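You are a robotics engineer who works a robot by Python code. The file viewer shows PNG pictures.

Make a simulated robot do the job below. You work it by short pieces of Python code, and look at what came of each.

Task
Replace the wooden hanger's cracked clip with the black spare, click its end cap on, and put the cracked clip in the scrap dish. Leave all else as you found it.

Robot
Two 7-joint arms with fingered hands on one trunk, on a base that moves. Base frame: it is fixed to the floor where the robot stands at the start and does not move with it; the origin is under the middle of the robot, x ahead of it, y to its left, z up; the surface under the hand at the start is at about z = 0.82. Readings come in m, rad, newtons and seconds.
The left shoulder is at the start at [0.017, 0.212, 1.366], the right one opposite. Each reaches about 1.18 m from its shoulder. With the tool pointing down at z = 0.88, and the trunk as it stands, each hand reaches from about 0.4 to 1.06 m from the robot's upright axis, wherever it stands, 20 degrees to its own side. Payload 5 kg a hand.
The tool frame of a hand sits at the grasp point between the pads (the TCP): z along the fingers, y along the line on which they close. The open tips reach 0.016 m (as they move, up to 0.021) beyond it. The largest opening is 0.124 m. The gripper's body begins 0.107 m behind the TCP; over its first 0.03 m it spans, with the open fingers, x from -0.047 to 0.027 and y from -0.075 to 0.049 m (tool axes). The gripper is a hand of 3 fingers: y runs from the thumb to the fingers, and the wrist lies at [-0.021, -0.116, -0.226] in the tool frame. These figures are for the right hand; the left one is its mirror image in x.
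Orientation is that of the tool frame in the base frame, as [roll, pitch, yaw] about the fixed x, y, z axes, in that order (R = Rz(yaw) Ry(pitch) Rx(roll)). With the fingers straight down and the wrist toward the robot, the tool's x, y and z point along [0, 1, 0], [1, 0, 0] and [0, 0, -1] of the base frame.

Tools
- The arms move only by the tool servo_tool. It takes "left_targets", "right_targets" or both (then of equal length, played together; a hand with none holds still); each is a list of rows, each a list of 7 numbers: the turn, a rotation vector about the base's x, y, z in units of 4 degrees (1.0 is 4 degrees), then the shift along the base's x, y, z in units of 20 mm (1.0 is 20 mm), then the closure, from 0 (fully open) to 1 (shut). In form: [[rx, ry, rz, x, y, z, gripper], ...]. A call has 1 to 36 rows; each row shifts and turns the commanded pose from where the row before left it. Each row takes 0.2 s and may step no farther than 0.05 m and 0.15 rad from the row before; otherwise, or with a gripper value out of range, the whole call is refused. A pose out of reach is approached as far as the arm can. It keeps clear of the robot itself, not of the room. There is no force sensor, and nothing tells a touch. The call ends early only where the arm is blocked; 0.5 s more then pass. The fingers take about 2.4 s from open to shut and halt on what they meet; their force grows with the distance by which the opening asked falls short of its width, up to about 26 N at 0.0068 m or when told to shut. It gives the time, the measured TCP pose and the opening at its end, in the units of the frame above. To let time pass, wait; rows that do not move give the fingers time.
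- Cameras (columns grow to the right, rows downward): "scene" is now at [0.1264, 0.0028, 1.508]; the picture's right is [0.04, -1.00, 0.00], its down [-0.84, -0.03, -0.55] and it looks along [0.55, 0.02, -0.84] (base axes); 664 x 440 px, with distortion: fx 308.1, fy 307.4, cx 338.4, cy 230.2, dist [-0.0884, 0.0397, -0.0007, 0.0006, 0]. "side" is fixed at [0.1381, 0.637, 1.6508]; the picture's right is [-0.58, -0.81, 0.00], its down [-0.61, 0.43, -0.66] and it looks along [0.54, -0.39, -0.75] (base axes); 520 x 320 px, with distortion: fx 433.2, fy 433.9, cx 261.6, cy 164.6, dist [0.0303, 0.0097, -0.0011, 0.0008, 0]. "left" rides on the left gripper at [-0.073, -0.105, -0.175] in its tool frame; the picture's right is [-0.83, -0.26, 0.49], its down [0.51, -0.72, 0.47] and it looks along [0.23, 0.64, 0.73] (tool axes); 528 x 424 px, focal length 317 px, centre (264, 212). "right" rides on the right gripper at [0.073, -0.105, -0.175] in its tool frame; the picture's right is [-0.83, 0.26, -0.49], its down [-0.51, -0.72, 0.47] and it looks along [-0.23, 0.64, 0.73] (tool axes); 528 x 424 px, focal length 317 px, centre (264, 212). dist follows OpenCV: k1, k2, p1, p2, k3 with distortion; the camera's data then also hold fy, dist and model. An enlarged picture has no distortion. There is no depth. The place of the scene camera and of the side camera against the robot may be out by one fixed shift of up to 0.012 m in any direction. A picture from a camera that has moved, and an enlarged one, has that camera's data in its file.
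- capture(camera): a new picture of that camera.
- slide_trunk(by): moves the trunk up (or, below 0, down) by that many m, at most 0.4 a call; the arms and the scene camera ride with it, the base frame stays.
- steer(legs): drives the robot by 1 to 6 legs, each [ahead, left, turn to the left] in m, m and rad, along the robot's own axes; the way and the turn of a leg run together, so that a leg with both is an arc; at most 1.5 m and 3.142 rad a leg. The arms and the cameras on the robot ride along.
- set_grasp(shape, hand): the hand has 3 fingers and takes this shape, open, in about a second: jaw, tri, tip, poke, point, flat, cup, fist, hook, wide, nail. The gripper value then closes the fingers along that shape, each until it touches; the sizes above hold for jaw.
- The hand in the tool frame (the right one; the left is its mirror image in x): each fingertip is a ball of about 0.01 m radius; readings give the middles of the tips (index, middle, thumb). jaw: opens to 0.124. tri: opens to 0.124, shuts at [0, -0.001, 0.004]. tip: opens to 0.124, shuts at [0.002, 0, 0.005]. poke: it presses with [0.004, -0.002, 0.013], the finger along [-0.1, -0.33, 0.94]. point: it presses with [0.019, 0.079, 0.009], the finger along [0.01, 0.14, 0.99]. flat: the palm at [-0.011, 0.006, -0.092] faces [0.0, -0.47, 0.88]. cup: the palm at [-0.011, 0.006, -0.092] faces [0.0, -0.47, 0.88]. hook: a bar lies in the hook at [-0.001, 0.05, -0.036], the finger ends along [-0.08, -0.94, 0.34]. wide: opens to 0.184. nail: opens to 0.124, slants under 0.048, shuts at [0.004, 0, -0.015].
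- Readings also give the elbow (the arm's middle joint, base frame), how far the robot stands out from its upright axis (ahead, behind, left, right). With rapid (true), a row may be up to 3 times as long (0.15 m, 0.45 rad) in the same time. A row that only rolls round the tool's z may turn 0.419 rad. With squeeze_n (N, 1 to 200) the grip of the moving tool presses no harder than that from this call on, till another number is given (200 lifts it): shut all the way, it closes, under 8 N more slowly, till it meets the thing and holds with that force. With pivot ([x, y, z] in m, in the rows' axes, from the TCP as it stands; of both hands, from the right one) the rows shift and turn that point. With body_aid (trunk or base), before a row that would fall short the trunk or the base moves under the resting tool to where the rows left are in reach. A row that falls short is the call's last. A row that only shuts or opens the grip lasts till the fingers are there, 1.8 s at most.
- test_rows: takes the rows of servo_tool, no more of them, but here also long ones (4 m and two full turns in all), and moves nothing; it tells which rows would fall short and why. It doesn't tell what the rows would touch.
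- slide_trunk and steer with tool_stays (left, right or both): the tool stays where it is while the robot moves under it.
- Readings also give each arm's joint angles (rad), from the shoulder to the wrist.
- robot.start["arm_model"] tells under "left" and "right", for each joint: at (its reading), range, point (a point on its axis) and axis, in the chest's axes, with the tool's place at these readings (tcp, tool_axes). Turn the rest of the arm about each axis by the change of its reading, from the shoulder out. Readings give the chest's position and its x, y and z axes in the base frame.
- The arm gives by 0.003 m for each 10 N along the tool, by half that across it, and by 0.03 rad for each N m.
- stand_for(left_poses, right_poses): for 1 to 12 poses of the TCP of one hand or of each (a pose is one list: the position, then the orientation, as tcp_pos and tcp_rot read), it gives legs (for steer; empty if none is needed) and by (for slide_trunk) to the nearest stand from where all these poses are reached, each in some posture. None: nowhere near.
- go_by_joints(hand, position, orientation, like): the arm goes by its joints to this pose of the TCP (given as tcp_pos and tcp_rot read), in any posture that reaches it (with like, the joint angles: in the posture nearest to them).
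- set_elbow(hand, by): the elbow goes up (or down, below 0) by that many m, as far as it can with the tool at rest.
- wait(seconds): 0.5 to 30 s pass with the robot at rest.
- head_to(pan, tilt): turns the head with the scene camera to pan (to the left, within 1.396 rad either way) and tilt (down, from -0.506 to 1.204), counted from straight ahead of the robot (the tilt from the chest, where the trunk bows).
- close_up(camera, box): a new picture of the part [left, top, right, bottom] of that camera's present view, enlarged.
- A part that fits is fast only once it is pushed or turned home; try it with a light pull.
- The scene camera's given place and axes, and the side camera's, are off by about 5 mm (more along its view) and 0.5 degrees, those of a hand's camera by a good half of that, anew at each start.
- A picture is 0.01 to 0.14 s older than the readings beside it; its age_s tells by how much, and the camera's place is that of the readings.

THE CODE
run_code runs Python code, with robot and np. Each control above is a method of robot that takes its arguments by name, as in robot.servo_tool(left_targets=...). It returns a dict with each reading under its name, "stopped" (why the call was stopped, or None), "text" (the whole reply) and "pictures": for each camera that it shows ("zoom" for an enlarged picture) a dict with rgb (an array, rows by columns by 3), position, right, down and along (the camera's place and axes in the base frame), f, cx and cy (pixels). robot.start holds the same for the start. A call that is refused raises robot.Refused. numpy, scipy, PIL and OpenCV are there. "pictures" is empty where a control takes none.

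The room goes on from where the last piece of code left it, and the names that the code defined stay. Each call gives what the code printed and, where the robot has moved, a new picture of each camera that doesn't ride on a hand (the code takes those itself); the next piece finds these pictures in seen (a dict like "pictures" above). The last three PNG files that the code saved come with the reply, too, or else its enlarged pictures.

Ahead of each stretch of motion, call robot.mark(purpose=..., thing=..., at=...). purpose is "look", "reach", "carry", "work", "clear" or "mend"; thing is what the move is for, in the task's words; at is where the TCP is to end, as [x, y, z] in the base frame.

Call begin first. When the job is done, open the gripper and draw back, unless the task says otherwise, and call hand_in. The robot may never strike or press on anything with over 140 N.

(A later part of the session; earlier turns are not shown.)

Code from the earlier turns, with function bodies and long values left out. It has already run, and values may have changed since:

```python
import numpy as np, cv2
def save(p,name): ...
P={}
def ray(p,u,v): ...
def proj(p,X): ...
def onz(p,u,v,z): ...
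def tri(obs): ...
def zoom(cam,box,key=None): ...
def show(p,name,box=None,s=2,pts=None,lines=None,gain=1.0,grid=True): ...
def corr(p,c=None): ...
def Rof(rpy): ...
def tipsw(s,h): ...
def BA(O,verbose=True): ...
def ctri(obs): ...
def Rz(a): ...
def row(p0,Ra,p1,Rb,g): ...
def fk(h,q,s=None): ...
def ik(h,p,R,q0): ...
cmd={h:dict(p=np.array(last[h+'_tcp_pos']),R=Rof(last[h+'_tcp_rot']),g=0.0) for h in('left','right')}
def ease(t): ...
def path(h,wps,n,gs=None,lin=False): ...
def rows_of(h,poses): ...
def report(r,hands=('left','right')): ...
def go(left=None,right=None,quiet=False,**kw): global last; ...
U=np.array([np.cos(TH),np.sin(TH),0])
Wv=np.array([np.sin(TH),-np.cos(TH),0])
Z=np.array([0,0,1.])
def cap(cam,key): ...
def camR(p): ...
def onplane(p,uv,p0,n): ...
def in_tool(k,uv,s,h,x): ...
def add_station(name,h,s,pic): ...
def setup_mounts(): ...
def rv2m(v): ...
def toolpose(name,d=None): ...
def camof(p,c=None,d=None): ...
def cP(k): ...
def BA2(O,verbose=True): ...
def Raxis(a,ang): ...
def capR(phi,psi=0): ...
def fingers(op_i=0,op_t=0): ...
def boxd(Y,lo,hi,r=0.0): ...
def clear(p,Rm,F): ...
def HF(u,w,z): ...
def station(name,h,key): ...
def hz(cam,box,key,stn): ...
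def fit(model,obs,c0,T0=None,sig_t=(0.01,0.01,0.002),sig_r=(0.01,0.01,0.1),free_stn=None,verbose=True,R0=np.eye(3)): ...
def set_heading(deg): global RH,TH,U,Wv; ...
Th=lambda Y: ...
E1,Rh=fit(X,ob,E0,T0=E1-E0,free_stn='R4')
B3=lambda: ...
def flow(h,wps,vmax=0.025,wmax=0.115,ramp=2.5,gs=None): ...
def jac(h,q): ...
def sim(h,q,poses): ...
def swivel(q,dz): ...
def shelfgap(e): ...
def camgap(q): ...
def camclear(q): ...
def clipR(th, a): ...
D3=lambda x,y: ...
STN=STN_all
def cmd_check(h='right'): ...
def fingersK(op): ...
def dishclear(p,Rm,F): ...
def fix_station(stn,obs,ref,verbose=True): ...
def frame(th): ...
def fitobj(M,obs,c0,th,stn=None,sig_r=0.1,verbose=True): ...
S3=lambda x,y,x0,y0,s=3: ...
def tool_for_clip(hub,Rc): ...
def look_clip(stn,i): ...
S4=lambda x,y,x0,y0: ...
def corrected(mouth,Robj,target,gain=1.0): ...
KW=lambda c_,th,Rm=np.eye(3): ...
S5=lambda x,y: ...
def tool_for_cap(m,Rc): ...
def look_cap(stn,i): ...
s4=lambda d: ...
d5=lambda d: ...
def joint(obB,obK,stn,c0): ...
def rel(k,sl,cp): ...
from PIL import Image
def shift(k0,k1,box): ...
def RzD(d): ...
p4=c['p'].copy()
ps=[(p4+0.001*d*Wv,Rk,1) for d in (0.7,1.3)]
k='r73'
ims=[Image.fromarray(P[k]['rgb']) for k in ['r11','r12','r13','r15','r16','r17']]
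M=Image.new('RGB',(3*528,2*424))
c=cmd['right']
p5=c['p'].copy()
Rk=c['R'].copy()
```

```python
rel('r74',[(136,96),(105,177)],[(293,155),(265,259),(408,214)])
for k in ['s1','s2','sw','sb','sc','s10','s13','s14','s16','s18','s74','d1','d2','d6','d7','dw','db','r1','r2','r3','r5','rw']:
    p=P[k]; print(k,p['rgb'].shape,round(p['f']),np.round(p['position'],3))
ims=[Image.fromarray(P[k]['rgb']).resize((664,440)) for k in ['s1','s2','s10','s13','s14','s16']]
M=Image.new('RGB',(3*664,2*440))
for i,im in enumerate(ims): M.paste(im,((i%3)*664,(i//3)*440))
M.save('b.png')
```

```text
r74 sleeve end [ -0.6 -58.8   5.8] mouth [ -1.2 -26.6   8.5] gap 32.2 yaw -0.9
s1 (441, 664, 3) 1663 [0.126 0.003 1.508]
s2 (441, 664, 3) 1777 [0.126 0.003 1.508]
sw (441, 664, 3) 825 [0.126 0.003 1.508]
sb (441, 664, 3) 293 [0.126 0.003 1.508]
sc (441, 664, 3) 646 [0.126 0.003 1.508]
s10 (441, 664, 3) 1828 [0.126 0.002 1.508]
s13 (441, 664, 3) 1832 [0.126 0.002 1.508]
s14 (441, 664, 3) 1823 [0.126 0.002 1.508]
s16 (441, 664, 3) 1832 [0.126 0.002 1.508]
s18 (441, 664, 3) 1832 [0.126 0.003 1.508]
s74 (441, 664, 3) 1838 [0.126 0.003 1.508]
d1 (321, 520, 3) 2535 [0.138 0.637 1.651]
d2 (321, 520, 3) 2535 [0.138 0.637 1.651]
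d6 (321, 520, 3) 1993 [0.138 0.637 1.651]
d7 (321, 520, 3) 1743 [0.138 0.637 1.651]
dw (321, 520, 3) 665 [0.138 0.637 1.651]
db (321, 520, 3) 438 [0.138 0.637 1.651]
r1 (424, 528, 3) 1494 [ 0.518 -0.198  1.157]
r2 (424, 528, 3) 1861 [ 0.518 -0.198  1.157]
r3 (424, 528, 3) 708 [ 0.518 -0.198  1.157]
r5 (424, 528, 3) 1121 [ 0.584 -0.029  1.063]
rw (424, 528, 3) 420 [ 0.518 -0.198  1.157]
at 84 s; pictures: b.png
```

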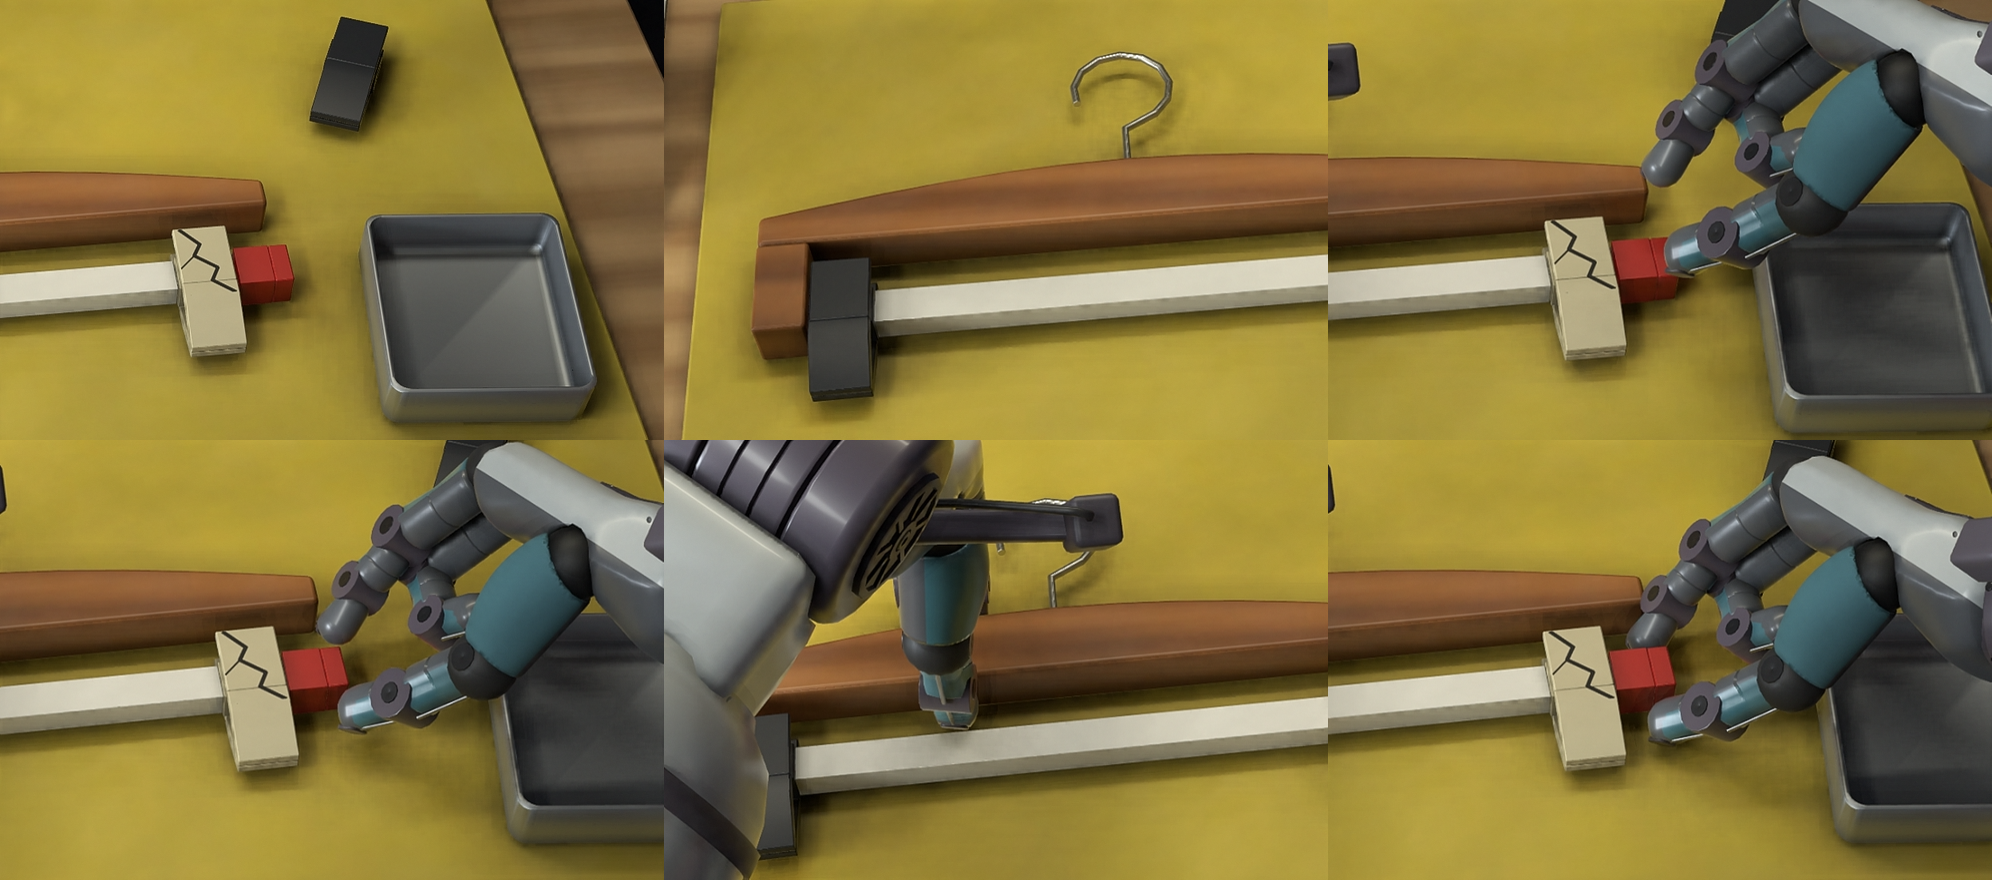

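```python
show(P['s13'],'a.png',box=[200,180,360,290],s=7,gain=1.3)
show(P['s74'],'b.png',box=[190,95,350,205],s=7,gain=1.3)
show(P['r5'],'c.png',box=[120,90,420,330],s=4,gain=1.3)
```

```text
at 84 s; pictures: a.png, b.png, c.png
```

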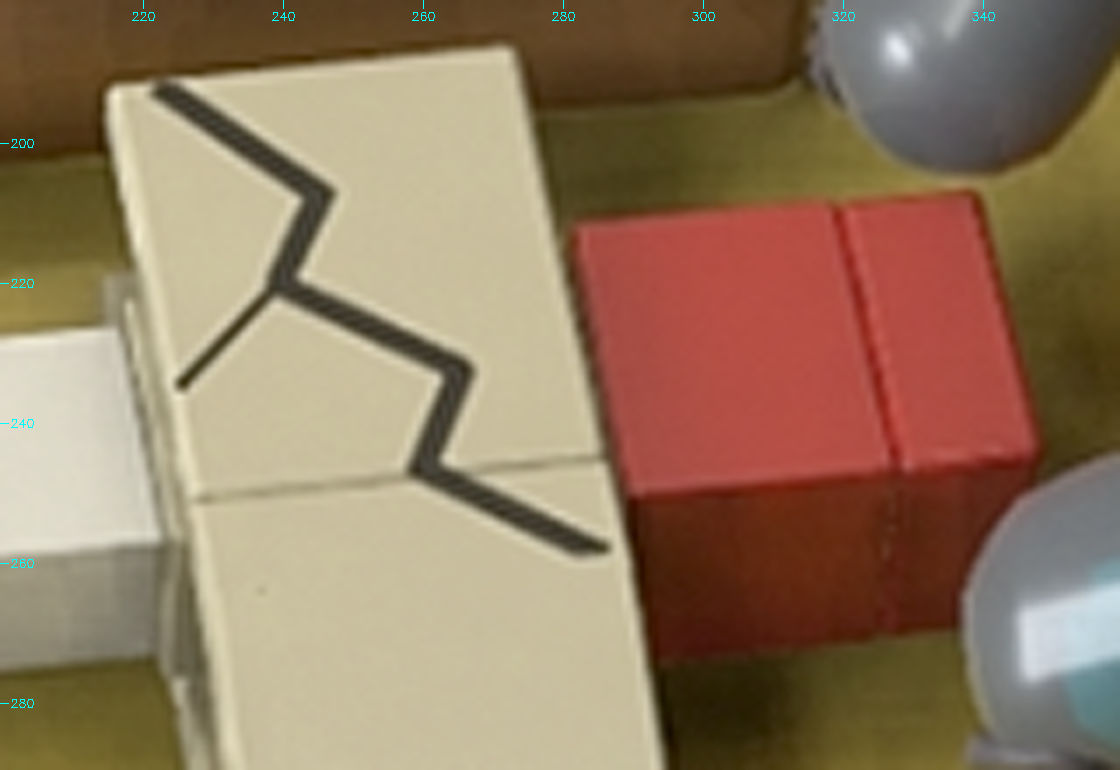

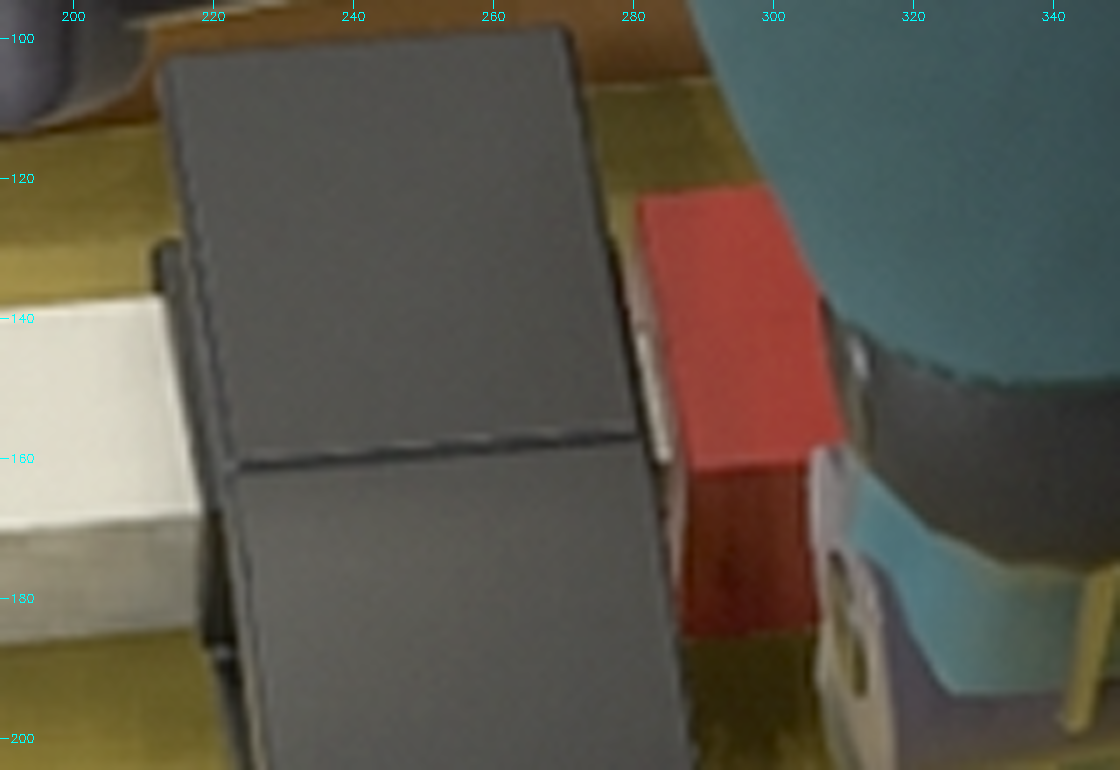

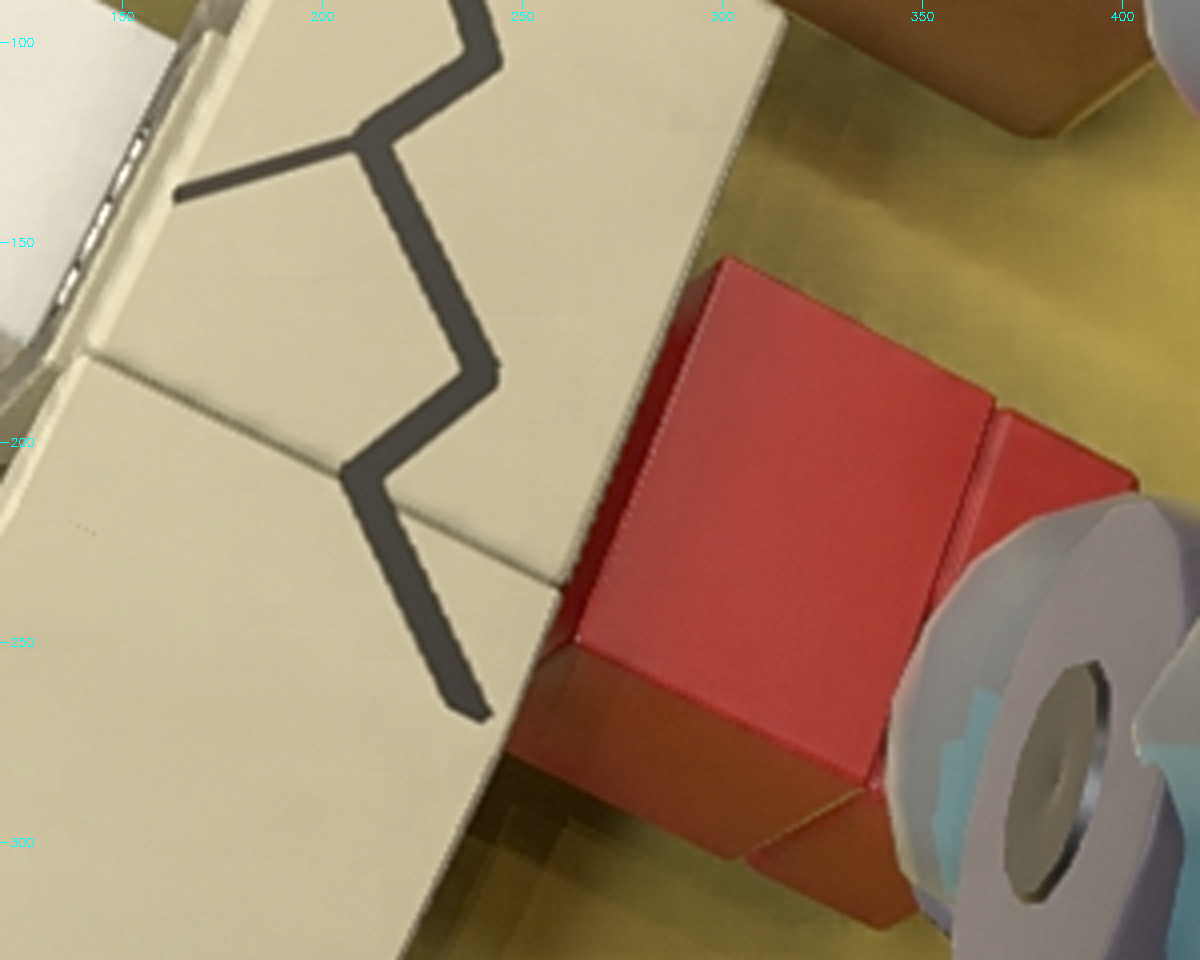

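```python
ks=['s16','s18','s20','s22','s24','s26']
ims=[Image.fromarray(P[k]['rgb']).resize((664,440)) for k in ks]
M=Image.new('RGB',(3*664,2*440))
for i,im in enumerate(ims): M.paste(im,((i%3)*664,(i//3)*440))
M.save('a.png')
ks=['r16','r18','r20','r22','r24','r26']
ims=[Image.fromarray(P[k]['rgb']).resize((528,424)) for k in ks]
M=Image.new('RGB',(3*528,2*424))
for i,im in enumerate(ims): M.paste(im,((i%3)*528,(i//3)*424))
M.save('b.png')
for k in ['s18','s20','s22','s24']:
    print(k,shift('s16',k,[100,130,260,300]),P[k]['cx'],P[k]['cy'],np.round(P[k]['along'],4))
for k in STN: print(k,np.round(toolpose(k)[0],4))
import linecache
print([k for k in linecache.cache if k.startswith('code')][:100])
```

```text
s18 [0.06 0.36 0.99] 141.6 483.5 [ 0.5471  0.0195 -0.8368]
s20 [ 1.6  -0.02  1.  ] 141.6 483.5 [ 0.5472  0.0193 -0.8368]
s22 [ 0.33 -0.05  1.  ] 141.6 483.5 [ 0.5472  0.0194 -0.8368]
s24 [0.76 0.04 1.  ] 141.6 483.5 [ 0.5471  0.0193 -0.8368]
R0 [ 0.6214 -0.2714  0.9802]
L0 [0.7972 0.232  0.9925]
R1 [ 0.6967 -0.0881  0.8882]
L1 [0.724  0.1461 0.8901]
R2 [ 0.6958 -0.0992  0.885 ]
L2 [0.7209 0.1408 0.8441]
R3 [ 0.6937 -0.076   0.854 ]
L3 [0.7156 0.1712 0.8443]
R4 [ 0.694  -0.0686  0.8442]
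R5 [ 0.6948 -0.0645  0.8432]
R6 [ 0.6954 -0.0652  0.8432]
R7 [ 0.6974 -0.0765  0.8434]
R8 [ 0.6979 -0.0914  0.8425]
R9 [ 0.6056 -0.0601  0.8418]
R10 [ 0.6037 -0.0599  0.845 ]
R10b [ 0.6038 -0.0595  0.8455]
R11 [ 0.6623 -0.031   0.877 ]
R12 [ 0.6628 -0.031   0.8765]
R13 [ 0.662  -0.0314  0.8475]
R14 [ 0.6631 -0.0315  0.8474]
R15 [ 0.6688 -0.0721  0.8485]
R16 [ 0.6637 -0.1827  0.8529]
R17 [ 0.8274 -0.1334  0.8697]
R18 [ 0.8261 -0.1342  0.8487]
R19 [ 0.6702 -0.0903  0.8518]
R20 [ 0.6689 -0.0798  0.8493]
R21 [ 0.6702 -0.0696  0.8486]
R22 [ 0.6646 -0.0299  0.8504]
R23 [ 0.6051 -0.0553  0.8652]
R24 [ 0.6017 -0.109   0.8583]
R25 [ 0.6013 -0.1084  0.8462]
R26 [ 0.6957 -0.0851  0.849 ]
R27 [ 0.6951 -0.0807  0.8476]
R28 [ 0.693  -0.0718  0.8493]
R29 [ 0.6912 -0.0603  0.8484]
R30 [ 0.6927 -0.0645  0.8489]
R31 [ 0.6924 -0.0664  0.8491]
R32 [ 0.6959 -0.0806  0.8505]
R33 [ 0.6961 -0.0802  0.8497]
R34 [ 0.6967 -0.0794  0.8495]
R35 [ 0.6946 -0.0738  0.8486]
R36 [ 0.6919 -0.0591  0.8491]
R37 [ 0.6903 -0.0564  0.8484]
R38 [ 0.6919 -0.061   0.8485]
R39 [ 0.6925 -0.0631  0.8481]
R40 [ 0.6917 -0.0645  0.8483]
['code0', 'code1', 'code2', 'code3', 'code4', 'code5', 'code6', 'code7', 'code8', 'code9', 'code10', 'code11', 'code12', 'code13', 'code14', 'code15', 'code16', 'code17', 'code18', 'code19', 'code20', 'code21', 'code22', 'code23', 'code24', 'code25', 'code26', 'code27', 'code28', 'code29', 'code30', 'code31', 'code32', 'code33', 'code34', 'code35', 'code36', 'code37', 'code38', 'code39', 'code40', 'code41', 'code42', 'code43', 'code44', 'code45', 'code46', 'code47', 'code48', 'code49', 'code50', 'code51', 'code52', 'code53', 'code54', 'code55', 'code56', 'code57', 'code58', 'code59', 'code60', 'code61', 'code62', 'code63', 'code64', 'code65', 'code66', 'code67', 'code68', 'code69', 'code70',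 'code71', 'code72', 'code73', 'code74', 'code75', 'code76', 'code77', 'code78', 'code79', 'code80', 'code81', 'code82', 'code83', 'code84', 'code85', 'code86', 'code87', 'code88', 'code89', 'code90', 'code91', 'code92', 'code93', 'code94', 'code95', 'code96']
at 84 s; pictures: a.png, b.png
```

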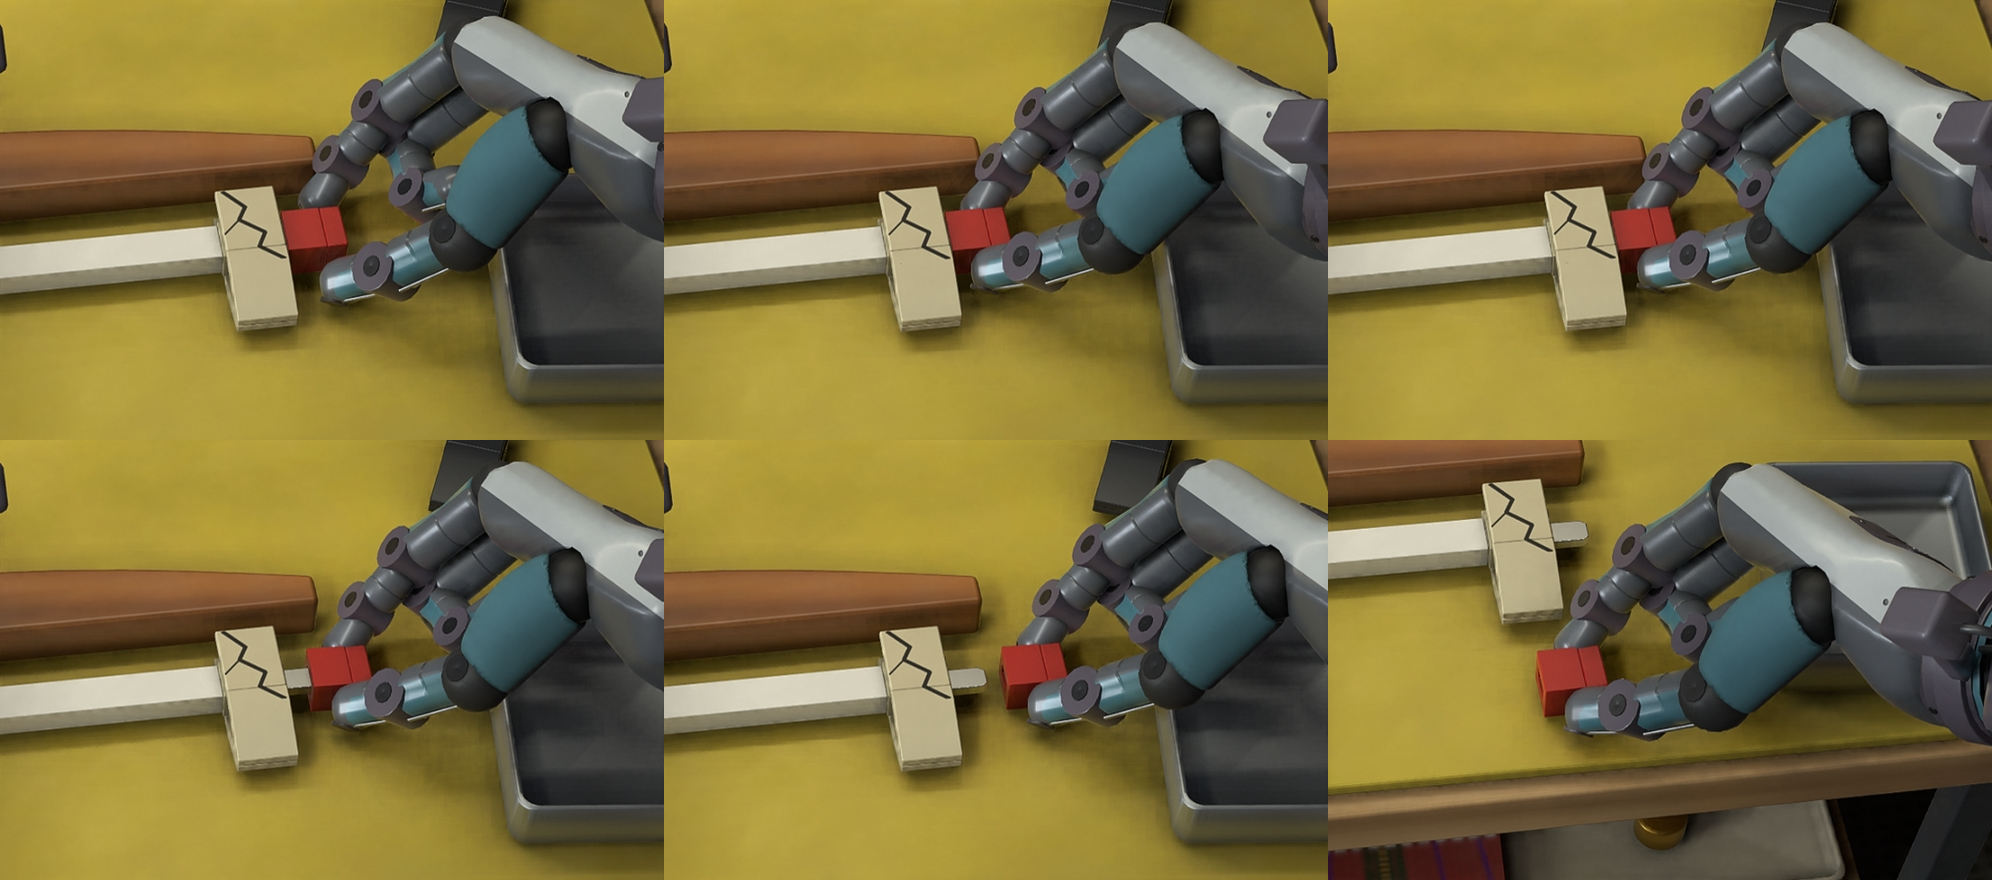

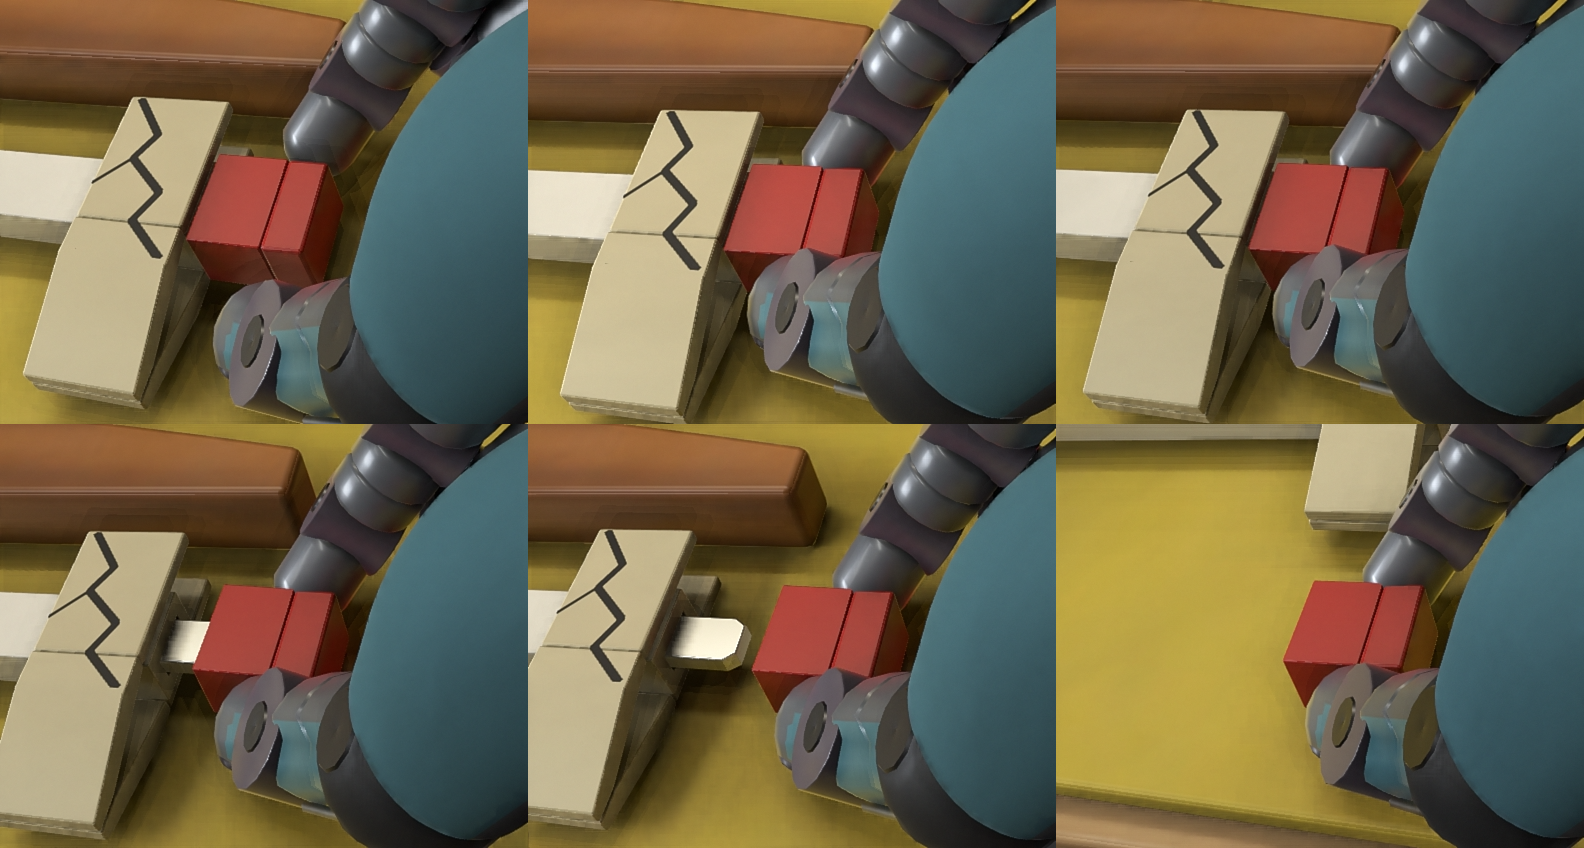

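```python
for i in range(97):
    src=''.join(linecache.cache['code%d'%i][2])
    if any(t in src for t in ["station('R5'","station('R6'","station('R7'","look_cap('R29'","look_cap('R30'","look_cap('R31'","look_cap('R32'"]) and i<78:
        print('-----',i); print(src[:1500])
print('s18->20 hand',shift('s18','s20',[420,60,560,280]),'cap',shift('s18','s20',[285,205,350,245]),'hanger',shift('s18','s20',[100,130,260,300]))
print('r18->20 clip',shift('r18','r20',[60,100,230,300]),'cap',shift('r18','r20',[225,160,345,250]),'index',shift('r18','r20',[290,40,400,150]),'thumb',shift('r18','r20',[230,270,320,360]))
```

```text
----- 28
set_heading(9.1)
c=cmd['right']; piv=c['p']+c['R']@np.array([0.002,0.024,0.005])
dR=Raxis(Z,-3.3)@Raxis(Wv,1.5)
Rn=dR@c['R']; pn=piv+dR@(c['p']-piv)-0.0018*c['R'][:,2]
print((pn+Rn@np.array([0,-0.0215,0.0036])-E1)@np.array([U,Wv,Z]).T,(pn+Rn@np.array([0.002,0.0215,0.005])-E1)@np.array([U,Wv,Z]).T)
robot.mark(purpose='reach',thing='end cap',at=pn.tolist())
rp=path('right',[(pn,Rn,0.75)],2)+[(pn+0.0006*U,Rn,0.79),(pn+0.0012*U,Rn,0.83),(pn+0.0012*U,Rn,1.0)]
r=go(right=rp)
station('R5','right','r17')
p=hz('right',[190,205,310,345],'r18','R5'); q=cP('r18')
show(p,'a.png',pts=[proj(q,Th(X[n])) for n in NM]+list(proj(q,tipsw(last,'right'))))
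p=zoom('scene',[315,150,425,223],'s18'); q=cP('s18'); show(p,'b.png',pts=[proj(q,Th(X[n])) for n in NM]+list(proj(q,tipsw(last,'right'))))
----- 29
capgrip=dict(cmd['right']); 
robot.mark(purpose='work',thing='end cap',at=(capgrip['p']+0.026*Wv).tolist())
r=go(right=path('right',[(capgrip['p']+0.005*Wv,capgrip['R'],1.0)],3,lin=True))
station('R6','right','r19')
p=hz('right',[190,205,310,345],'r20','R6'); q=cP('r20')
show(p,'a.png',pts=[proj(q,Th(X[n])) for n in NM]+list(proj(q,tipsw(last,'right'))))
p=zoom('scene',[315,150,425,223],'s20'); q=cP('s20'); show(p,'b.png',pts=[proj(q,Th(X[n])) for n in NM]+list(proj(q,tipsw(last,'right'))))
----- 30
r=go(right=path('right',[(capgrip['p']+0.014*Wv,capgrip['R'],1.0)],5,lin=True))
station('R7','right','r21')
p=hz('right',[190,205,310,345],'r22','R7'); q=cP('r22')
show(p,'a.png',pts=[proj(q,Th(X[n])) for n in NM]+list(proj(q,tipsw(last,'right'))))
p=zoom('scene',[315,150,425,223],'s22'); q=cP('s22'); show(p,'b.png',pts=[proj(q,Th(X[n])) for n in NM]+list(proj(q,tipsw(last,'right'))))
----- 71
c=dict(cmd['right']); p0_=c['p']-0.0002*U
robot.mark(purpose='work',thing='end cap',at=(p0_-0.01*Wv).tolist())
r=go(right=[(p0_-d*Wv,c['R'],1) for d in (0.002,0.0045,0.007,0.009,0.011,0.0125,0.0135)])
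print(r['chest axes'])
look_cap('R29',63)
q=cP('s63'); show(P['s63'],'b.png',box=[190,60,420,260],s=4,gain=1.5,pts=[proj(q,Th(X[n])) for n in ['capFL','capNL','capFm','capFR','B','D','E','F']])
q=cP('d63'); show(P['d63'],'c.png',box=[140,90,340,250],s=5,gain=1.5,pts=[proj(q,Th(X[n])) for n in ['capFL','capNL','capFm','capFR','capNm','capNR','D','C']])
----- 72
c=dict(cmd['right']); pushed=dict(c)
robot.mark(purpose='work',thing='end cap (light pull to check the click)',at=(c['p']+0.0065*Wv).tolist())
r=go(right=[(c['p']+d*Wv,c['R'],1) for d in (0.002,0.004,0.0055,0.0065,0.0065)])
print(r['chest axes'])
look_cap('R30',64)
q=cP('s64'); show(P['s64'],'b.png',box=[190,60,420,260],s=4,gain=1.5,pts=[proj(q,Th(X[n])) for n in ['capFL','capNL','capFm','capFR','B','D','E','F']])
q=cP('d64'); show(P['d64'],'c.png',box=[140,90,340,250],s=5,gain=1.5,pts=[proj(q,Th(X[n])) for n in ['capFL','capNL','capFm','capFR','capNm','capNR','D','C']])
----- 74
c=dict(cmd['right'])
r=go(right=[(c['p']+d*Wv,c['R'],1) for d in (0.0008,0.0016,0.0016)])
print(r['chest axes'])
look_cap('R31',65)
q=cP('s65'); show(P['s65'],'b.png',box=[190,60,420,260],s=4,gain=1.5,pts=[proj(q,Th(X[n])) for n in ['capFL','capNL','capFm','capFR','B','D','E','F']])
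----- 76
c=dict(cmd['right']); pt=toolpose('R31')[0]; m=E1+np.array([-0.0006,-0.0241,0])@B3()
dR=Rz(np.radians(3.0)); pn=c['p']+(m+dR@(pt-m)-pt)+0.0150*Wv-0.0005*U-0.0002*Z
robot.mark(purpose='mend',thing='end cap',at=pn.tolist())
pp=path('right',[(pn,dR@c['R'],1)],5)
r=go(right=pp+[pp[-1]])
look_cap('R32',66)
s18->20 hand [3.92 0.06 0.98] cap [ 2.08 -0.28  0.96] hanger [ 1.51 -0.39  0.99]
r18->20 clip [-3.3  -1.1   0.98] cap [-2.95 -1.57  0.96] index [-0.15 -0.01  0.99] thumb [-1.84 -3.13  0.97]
at 84 s; pictures: none, as the robot has not moved
```

```python
def rel2(k,sl,cp,zs=0.8451,zc=0.8478):
    q=cP(k)
    A=[onz(q,*uv,zs) for uv in sl]; a=np.mean(A,0)
    C=[onz(q,*uv,zc) for uv in cp]; FL,NL,FR=C[:3]
    m=(FL+NL)/2; d=FR-FL; L=np.linalg.norm(d); wv=d/L
    print(k,'gap %.2f'%(1000*(m-a)@Wv),'cap len %.2f'%(1000*L),'cap wid %.2f'%(1000*np.linalg.norm(FL-NL)),'sleeve wid %.2f'%(1000*np.linalg.norm(A[0]-A[1])),'u off %.2f'%(1000*(m-a)@U))
rel2('r5',[(163.5,99.5),(127.5,176)],[(301,153.5),(264,249),(404,209)])
rel2('r74',[(136,96),(105,177)],[(293,155),(265,259),(408,214)])
f=lambda x,y,x0,y0,s:(x0+x/s,y0+y/s)
rel2('s13',[f(116,330,200,180,7),f(160,541,200,180,7)],[f(574,228,200,180,7),f(629,497,200,180,7),f(975,192,200,180,7)])
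rel2('s74',[f(161,297,190,95,7),f(198,513,190,95,7)],[f(637,199,190,95,7),f(690,470,190,95,7),f(1037,165,190,95,7)])
show(P['r5'],'a.png',box=[110,70,200,200],s=8,gain=1.0)
show(P['r74'],'b.png',box=[80,70,170,200],s=8,gain=1.0)
show(P['r2'],'c.png',gain=1.2)
```

```text
r5 gap 31.90 cap len 27.22 cap wid 23.30 sleeve wid 18.81 u off -0.36
r74 gap 32.21 cap len 27.32 cap wid 23.46 sleeve wid 18.42 u off -0.60
s13 gap 30.93 cap len 27.11 cap wid 23.44 sleeve wid 18.37 u off 0.24
s74 gap 32.11 cap len 26.90 cap wid 23.48 sleeve wid 18.65 u off -0.15
at 84 s; pictures: a.png, b.png, c.png
```

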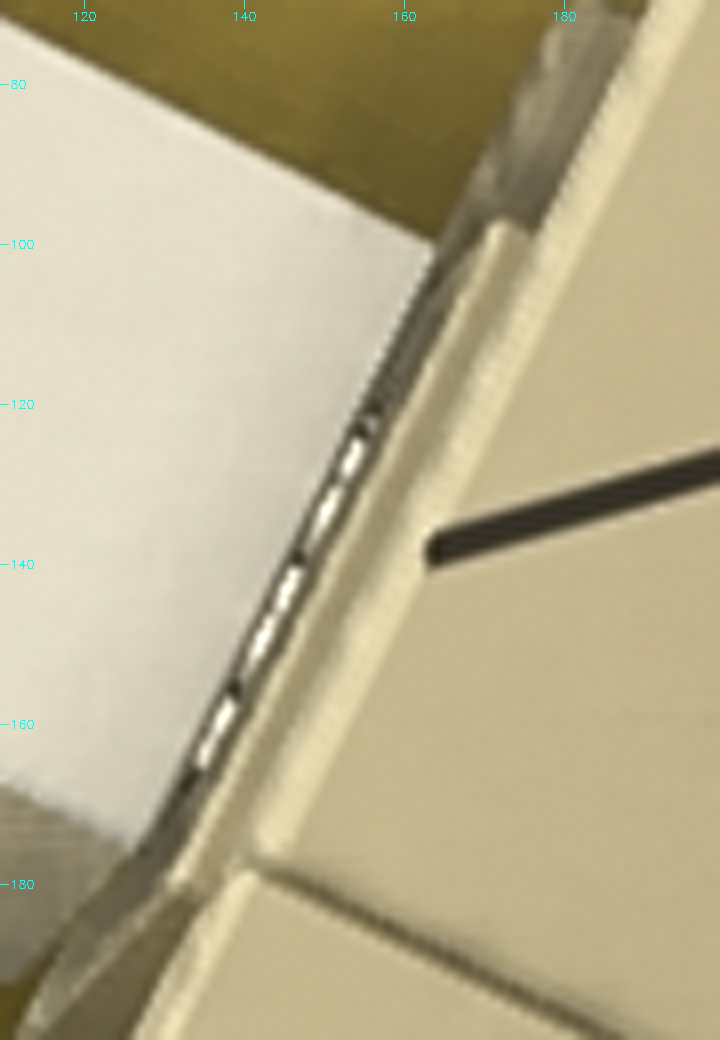

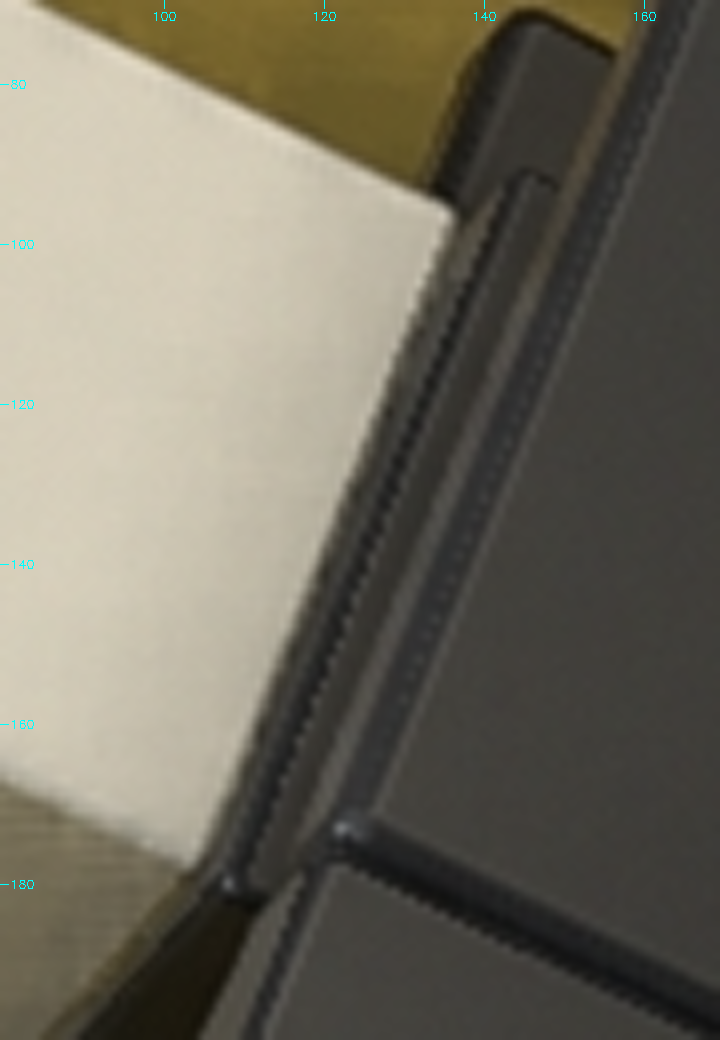

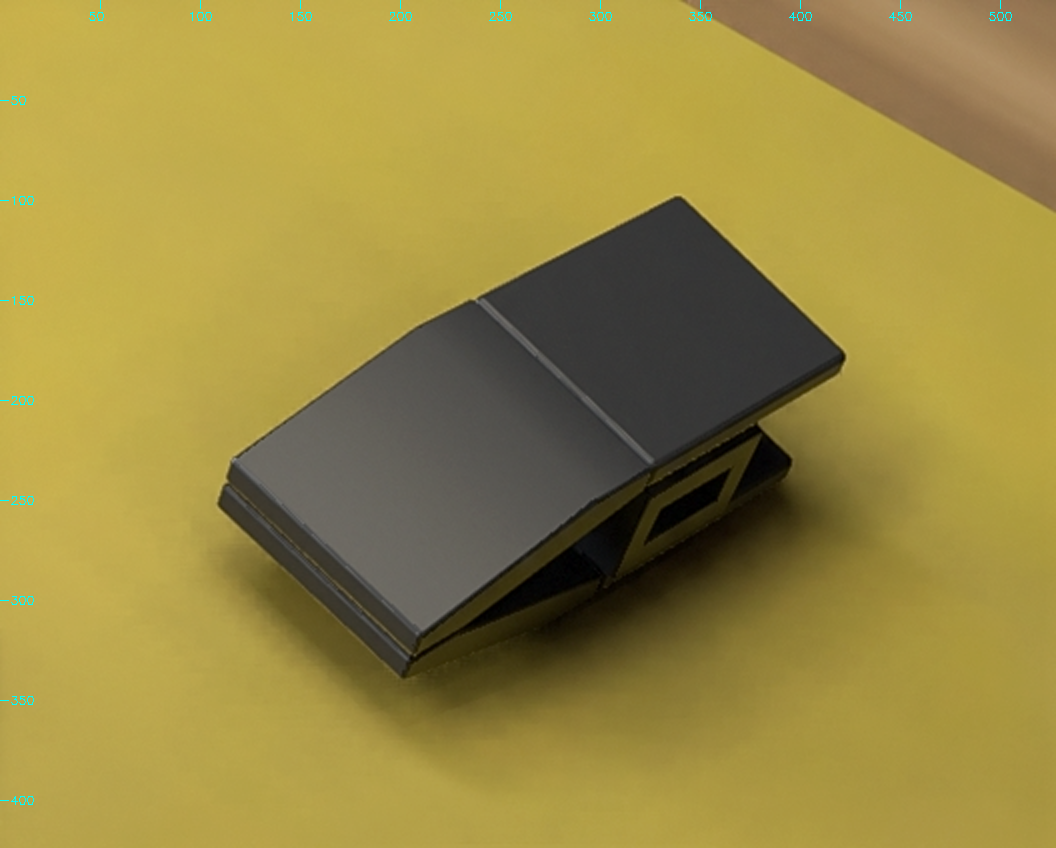

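```python
c=cmd['right']; Rk=c['R'].copy(); pn0=c['p']+0.0007*U-0.0008*Z
robot.mark(purpose='mend',thing='end cap',at=pn0.tolist())
go(right=[(pn0,Rk,0.80),(pn0,Rk,1.0)])
look_cap('R41',75)
print(np.round(1000*B3()@(toolpose('R41')[0]-E1),1), np.round(1000*B3()@(cmd['right']['p']-E1),1))
k='r75'; print(k,'thumb',shift('r68',k,[280,305,335,390]),'index',shift('r68',k,[355,100,420,170]),'capFR',shift('r68',k,[395,205,420,235]))
print('hanger',shift('s69','s75',[195,130,240,245]))
```

```text
t 85.6 stopped None
left pos [0.7147 0.1712 0.844 ] err mm [-1.3 -1.  -0.3] rot err deg [-0.04 -0.15  0.15] w 0.0298 elbow [0.2221, 0.3908, 0.9734]
   tips tool [[-0.0089, 0.0259, 0.0053], [0.0146, 0.0243, 0.0048], [0.0004, -0.026, 0.0034]]  world [[0.7416, 0.1659, 0.8388], [0.7368, 0.1889, 0.8392], [0.6889, 0.1681, 0.8405]]
right pos [ 0.6928 -0.0658  0.847 ] err mm [ 0.1 -1.1 -0.8] rot err deg [-0.13  0.16 -0.22] w 0.0209 elbow [0.1986, -0.3015, 0.9315]
   tips tool [[0.002, 0.0182, 0.005], [-0.0117, -0.0052, -0.0656], [-0.0005, -0.02, 0.0029]]  world [[0.7111, -0.0625, 0.8431], [0.6842, -0.0767, 0.9124], [0.6731, -0.0678, 0.8428]]
[-2.7 -4.4  7.7] [-2.2 -5.2  8.6]
r75 thumb [10.34 13.37  0.85] index [10.29  5.13  0.94] capFR [15.26  2.37  0.8 ]
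hanger [-1.84  2.28  0.99]
at 86 s; pictures: scene, side, a.png, b.png, c.png
```

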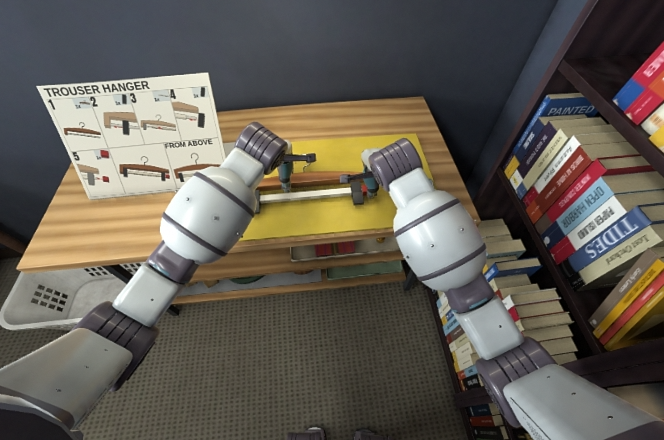

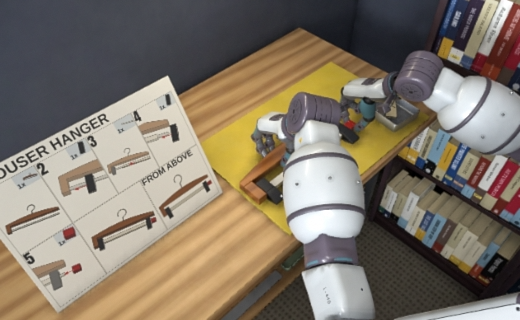

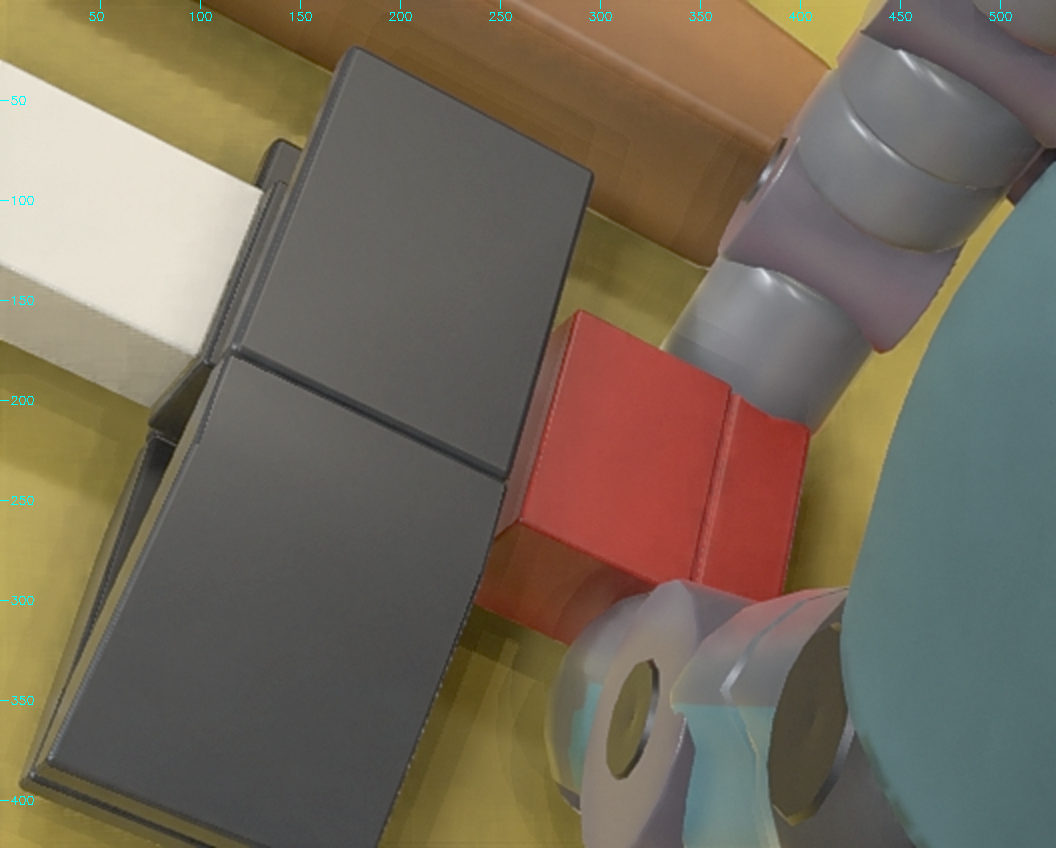

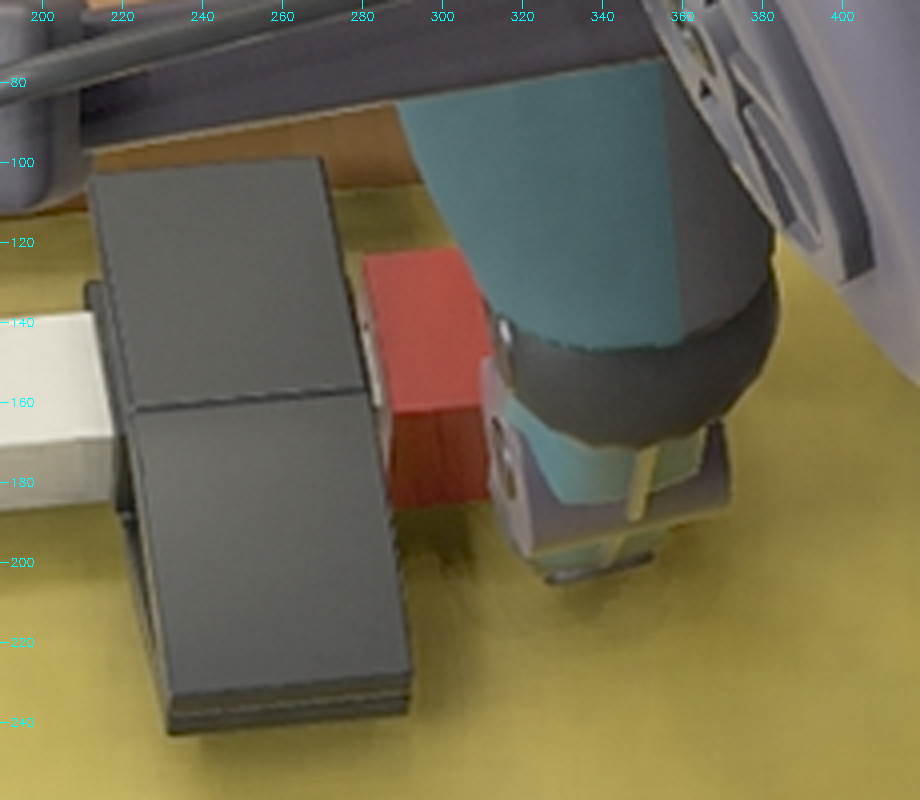

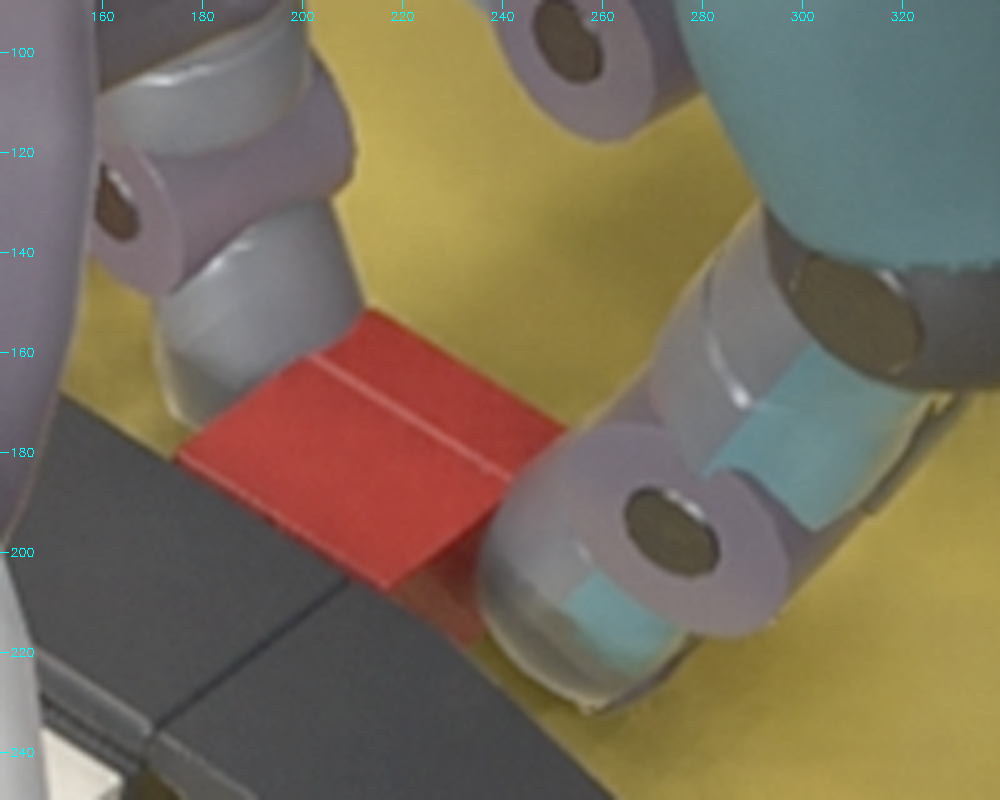

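```python
c=cmd['right']; pn0=c['p'].copy(); Rn0=c['R'].copy()
robot.mark(purpose='work',thing='end cap',at=(pn0-0.008*Wv).tolist())
ds=[2,5,8,11,13.5,15,16,16]
go(right=[(pn0-0.001*d*Wv+0.0006*Z*d/16,RzD(-2.0*d/16)@Rn0,1.0) for d in ds])
look_cap('R42',76)
print(np.round(1000*B3()@(toolpose('R42')[0]-E1),1), np.round(1000*B3()@(cmd['right']['p']-E1),1))
k='r76'; print(k,'thumb',shift('r75',k,[290,318,345,400]),'index',shift('r75',k,[365,105,430,175]))
print('hanger',shift('s69','s76',[195,130,240,245]))
```

```text
t 87.4 stopped None
left pos [0.7157 0.1765 0.8441] err mm [-0.3  4.3 -0.2] rot err deg [ 0.2  -0.18  0.49] w 0.0298 elbow [0.2224, 0.3936, 0.9752]
   tips tool [[-0.0075, 0.0258, 0.0046], [0.0162, 0.0249, 0.0056], [0.0008, -0.0259, 0.0035]]  world [[0.7423, 0.1727, 0.8396], [0.7381, 0.1961, 0.8386], [0.69, 0.1737, 0.8405]]
right pos [ 0.6913 -0.0552  0.8463] err mm [ 1.1 -6.3 -2.1] rot err deg [-0.35  0.09 -0.34] w 0.0203 elbow [0.1967, -0.2912, 0.9298]
   tips tool [[0.002, 0.0182, 0.005], [-0.0119, -0.0024, -0.0708], [-0.0021, -0.0192, 0.0033]]  world [[0.7097, -0.0526, 0.8424], [0.6847, -0.0655, 0.9171], [0.6724, -0.0581, 0.8418]]
[ -2.7 -14.6   7.1] [ -2.2 -21.2   9.2]
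r76 thumb [10.04  3.14  0.93] index [ 0.4  -0.14  0.99]
hanger [-15.37   2.91   0.97]
at 87 s; pictures: scene, side, a.png, b.png, c.png
```

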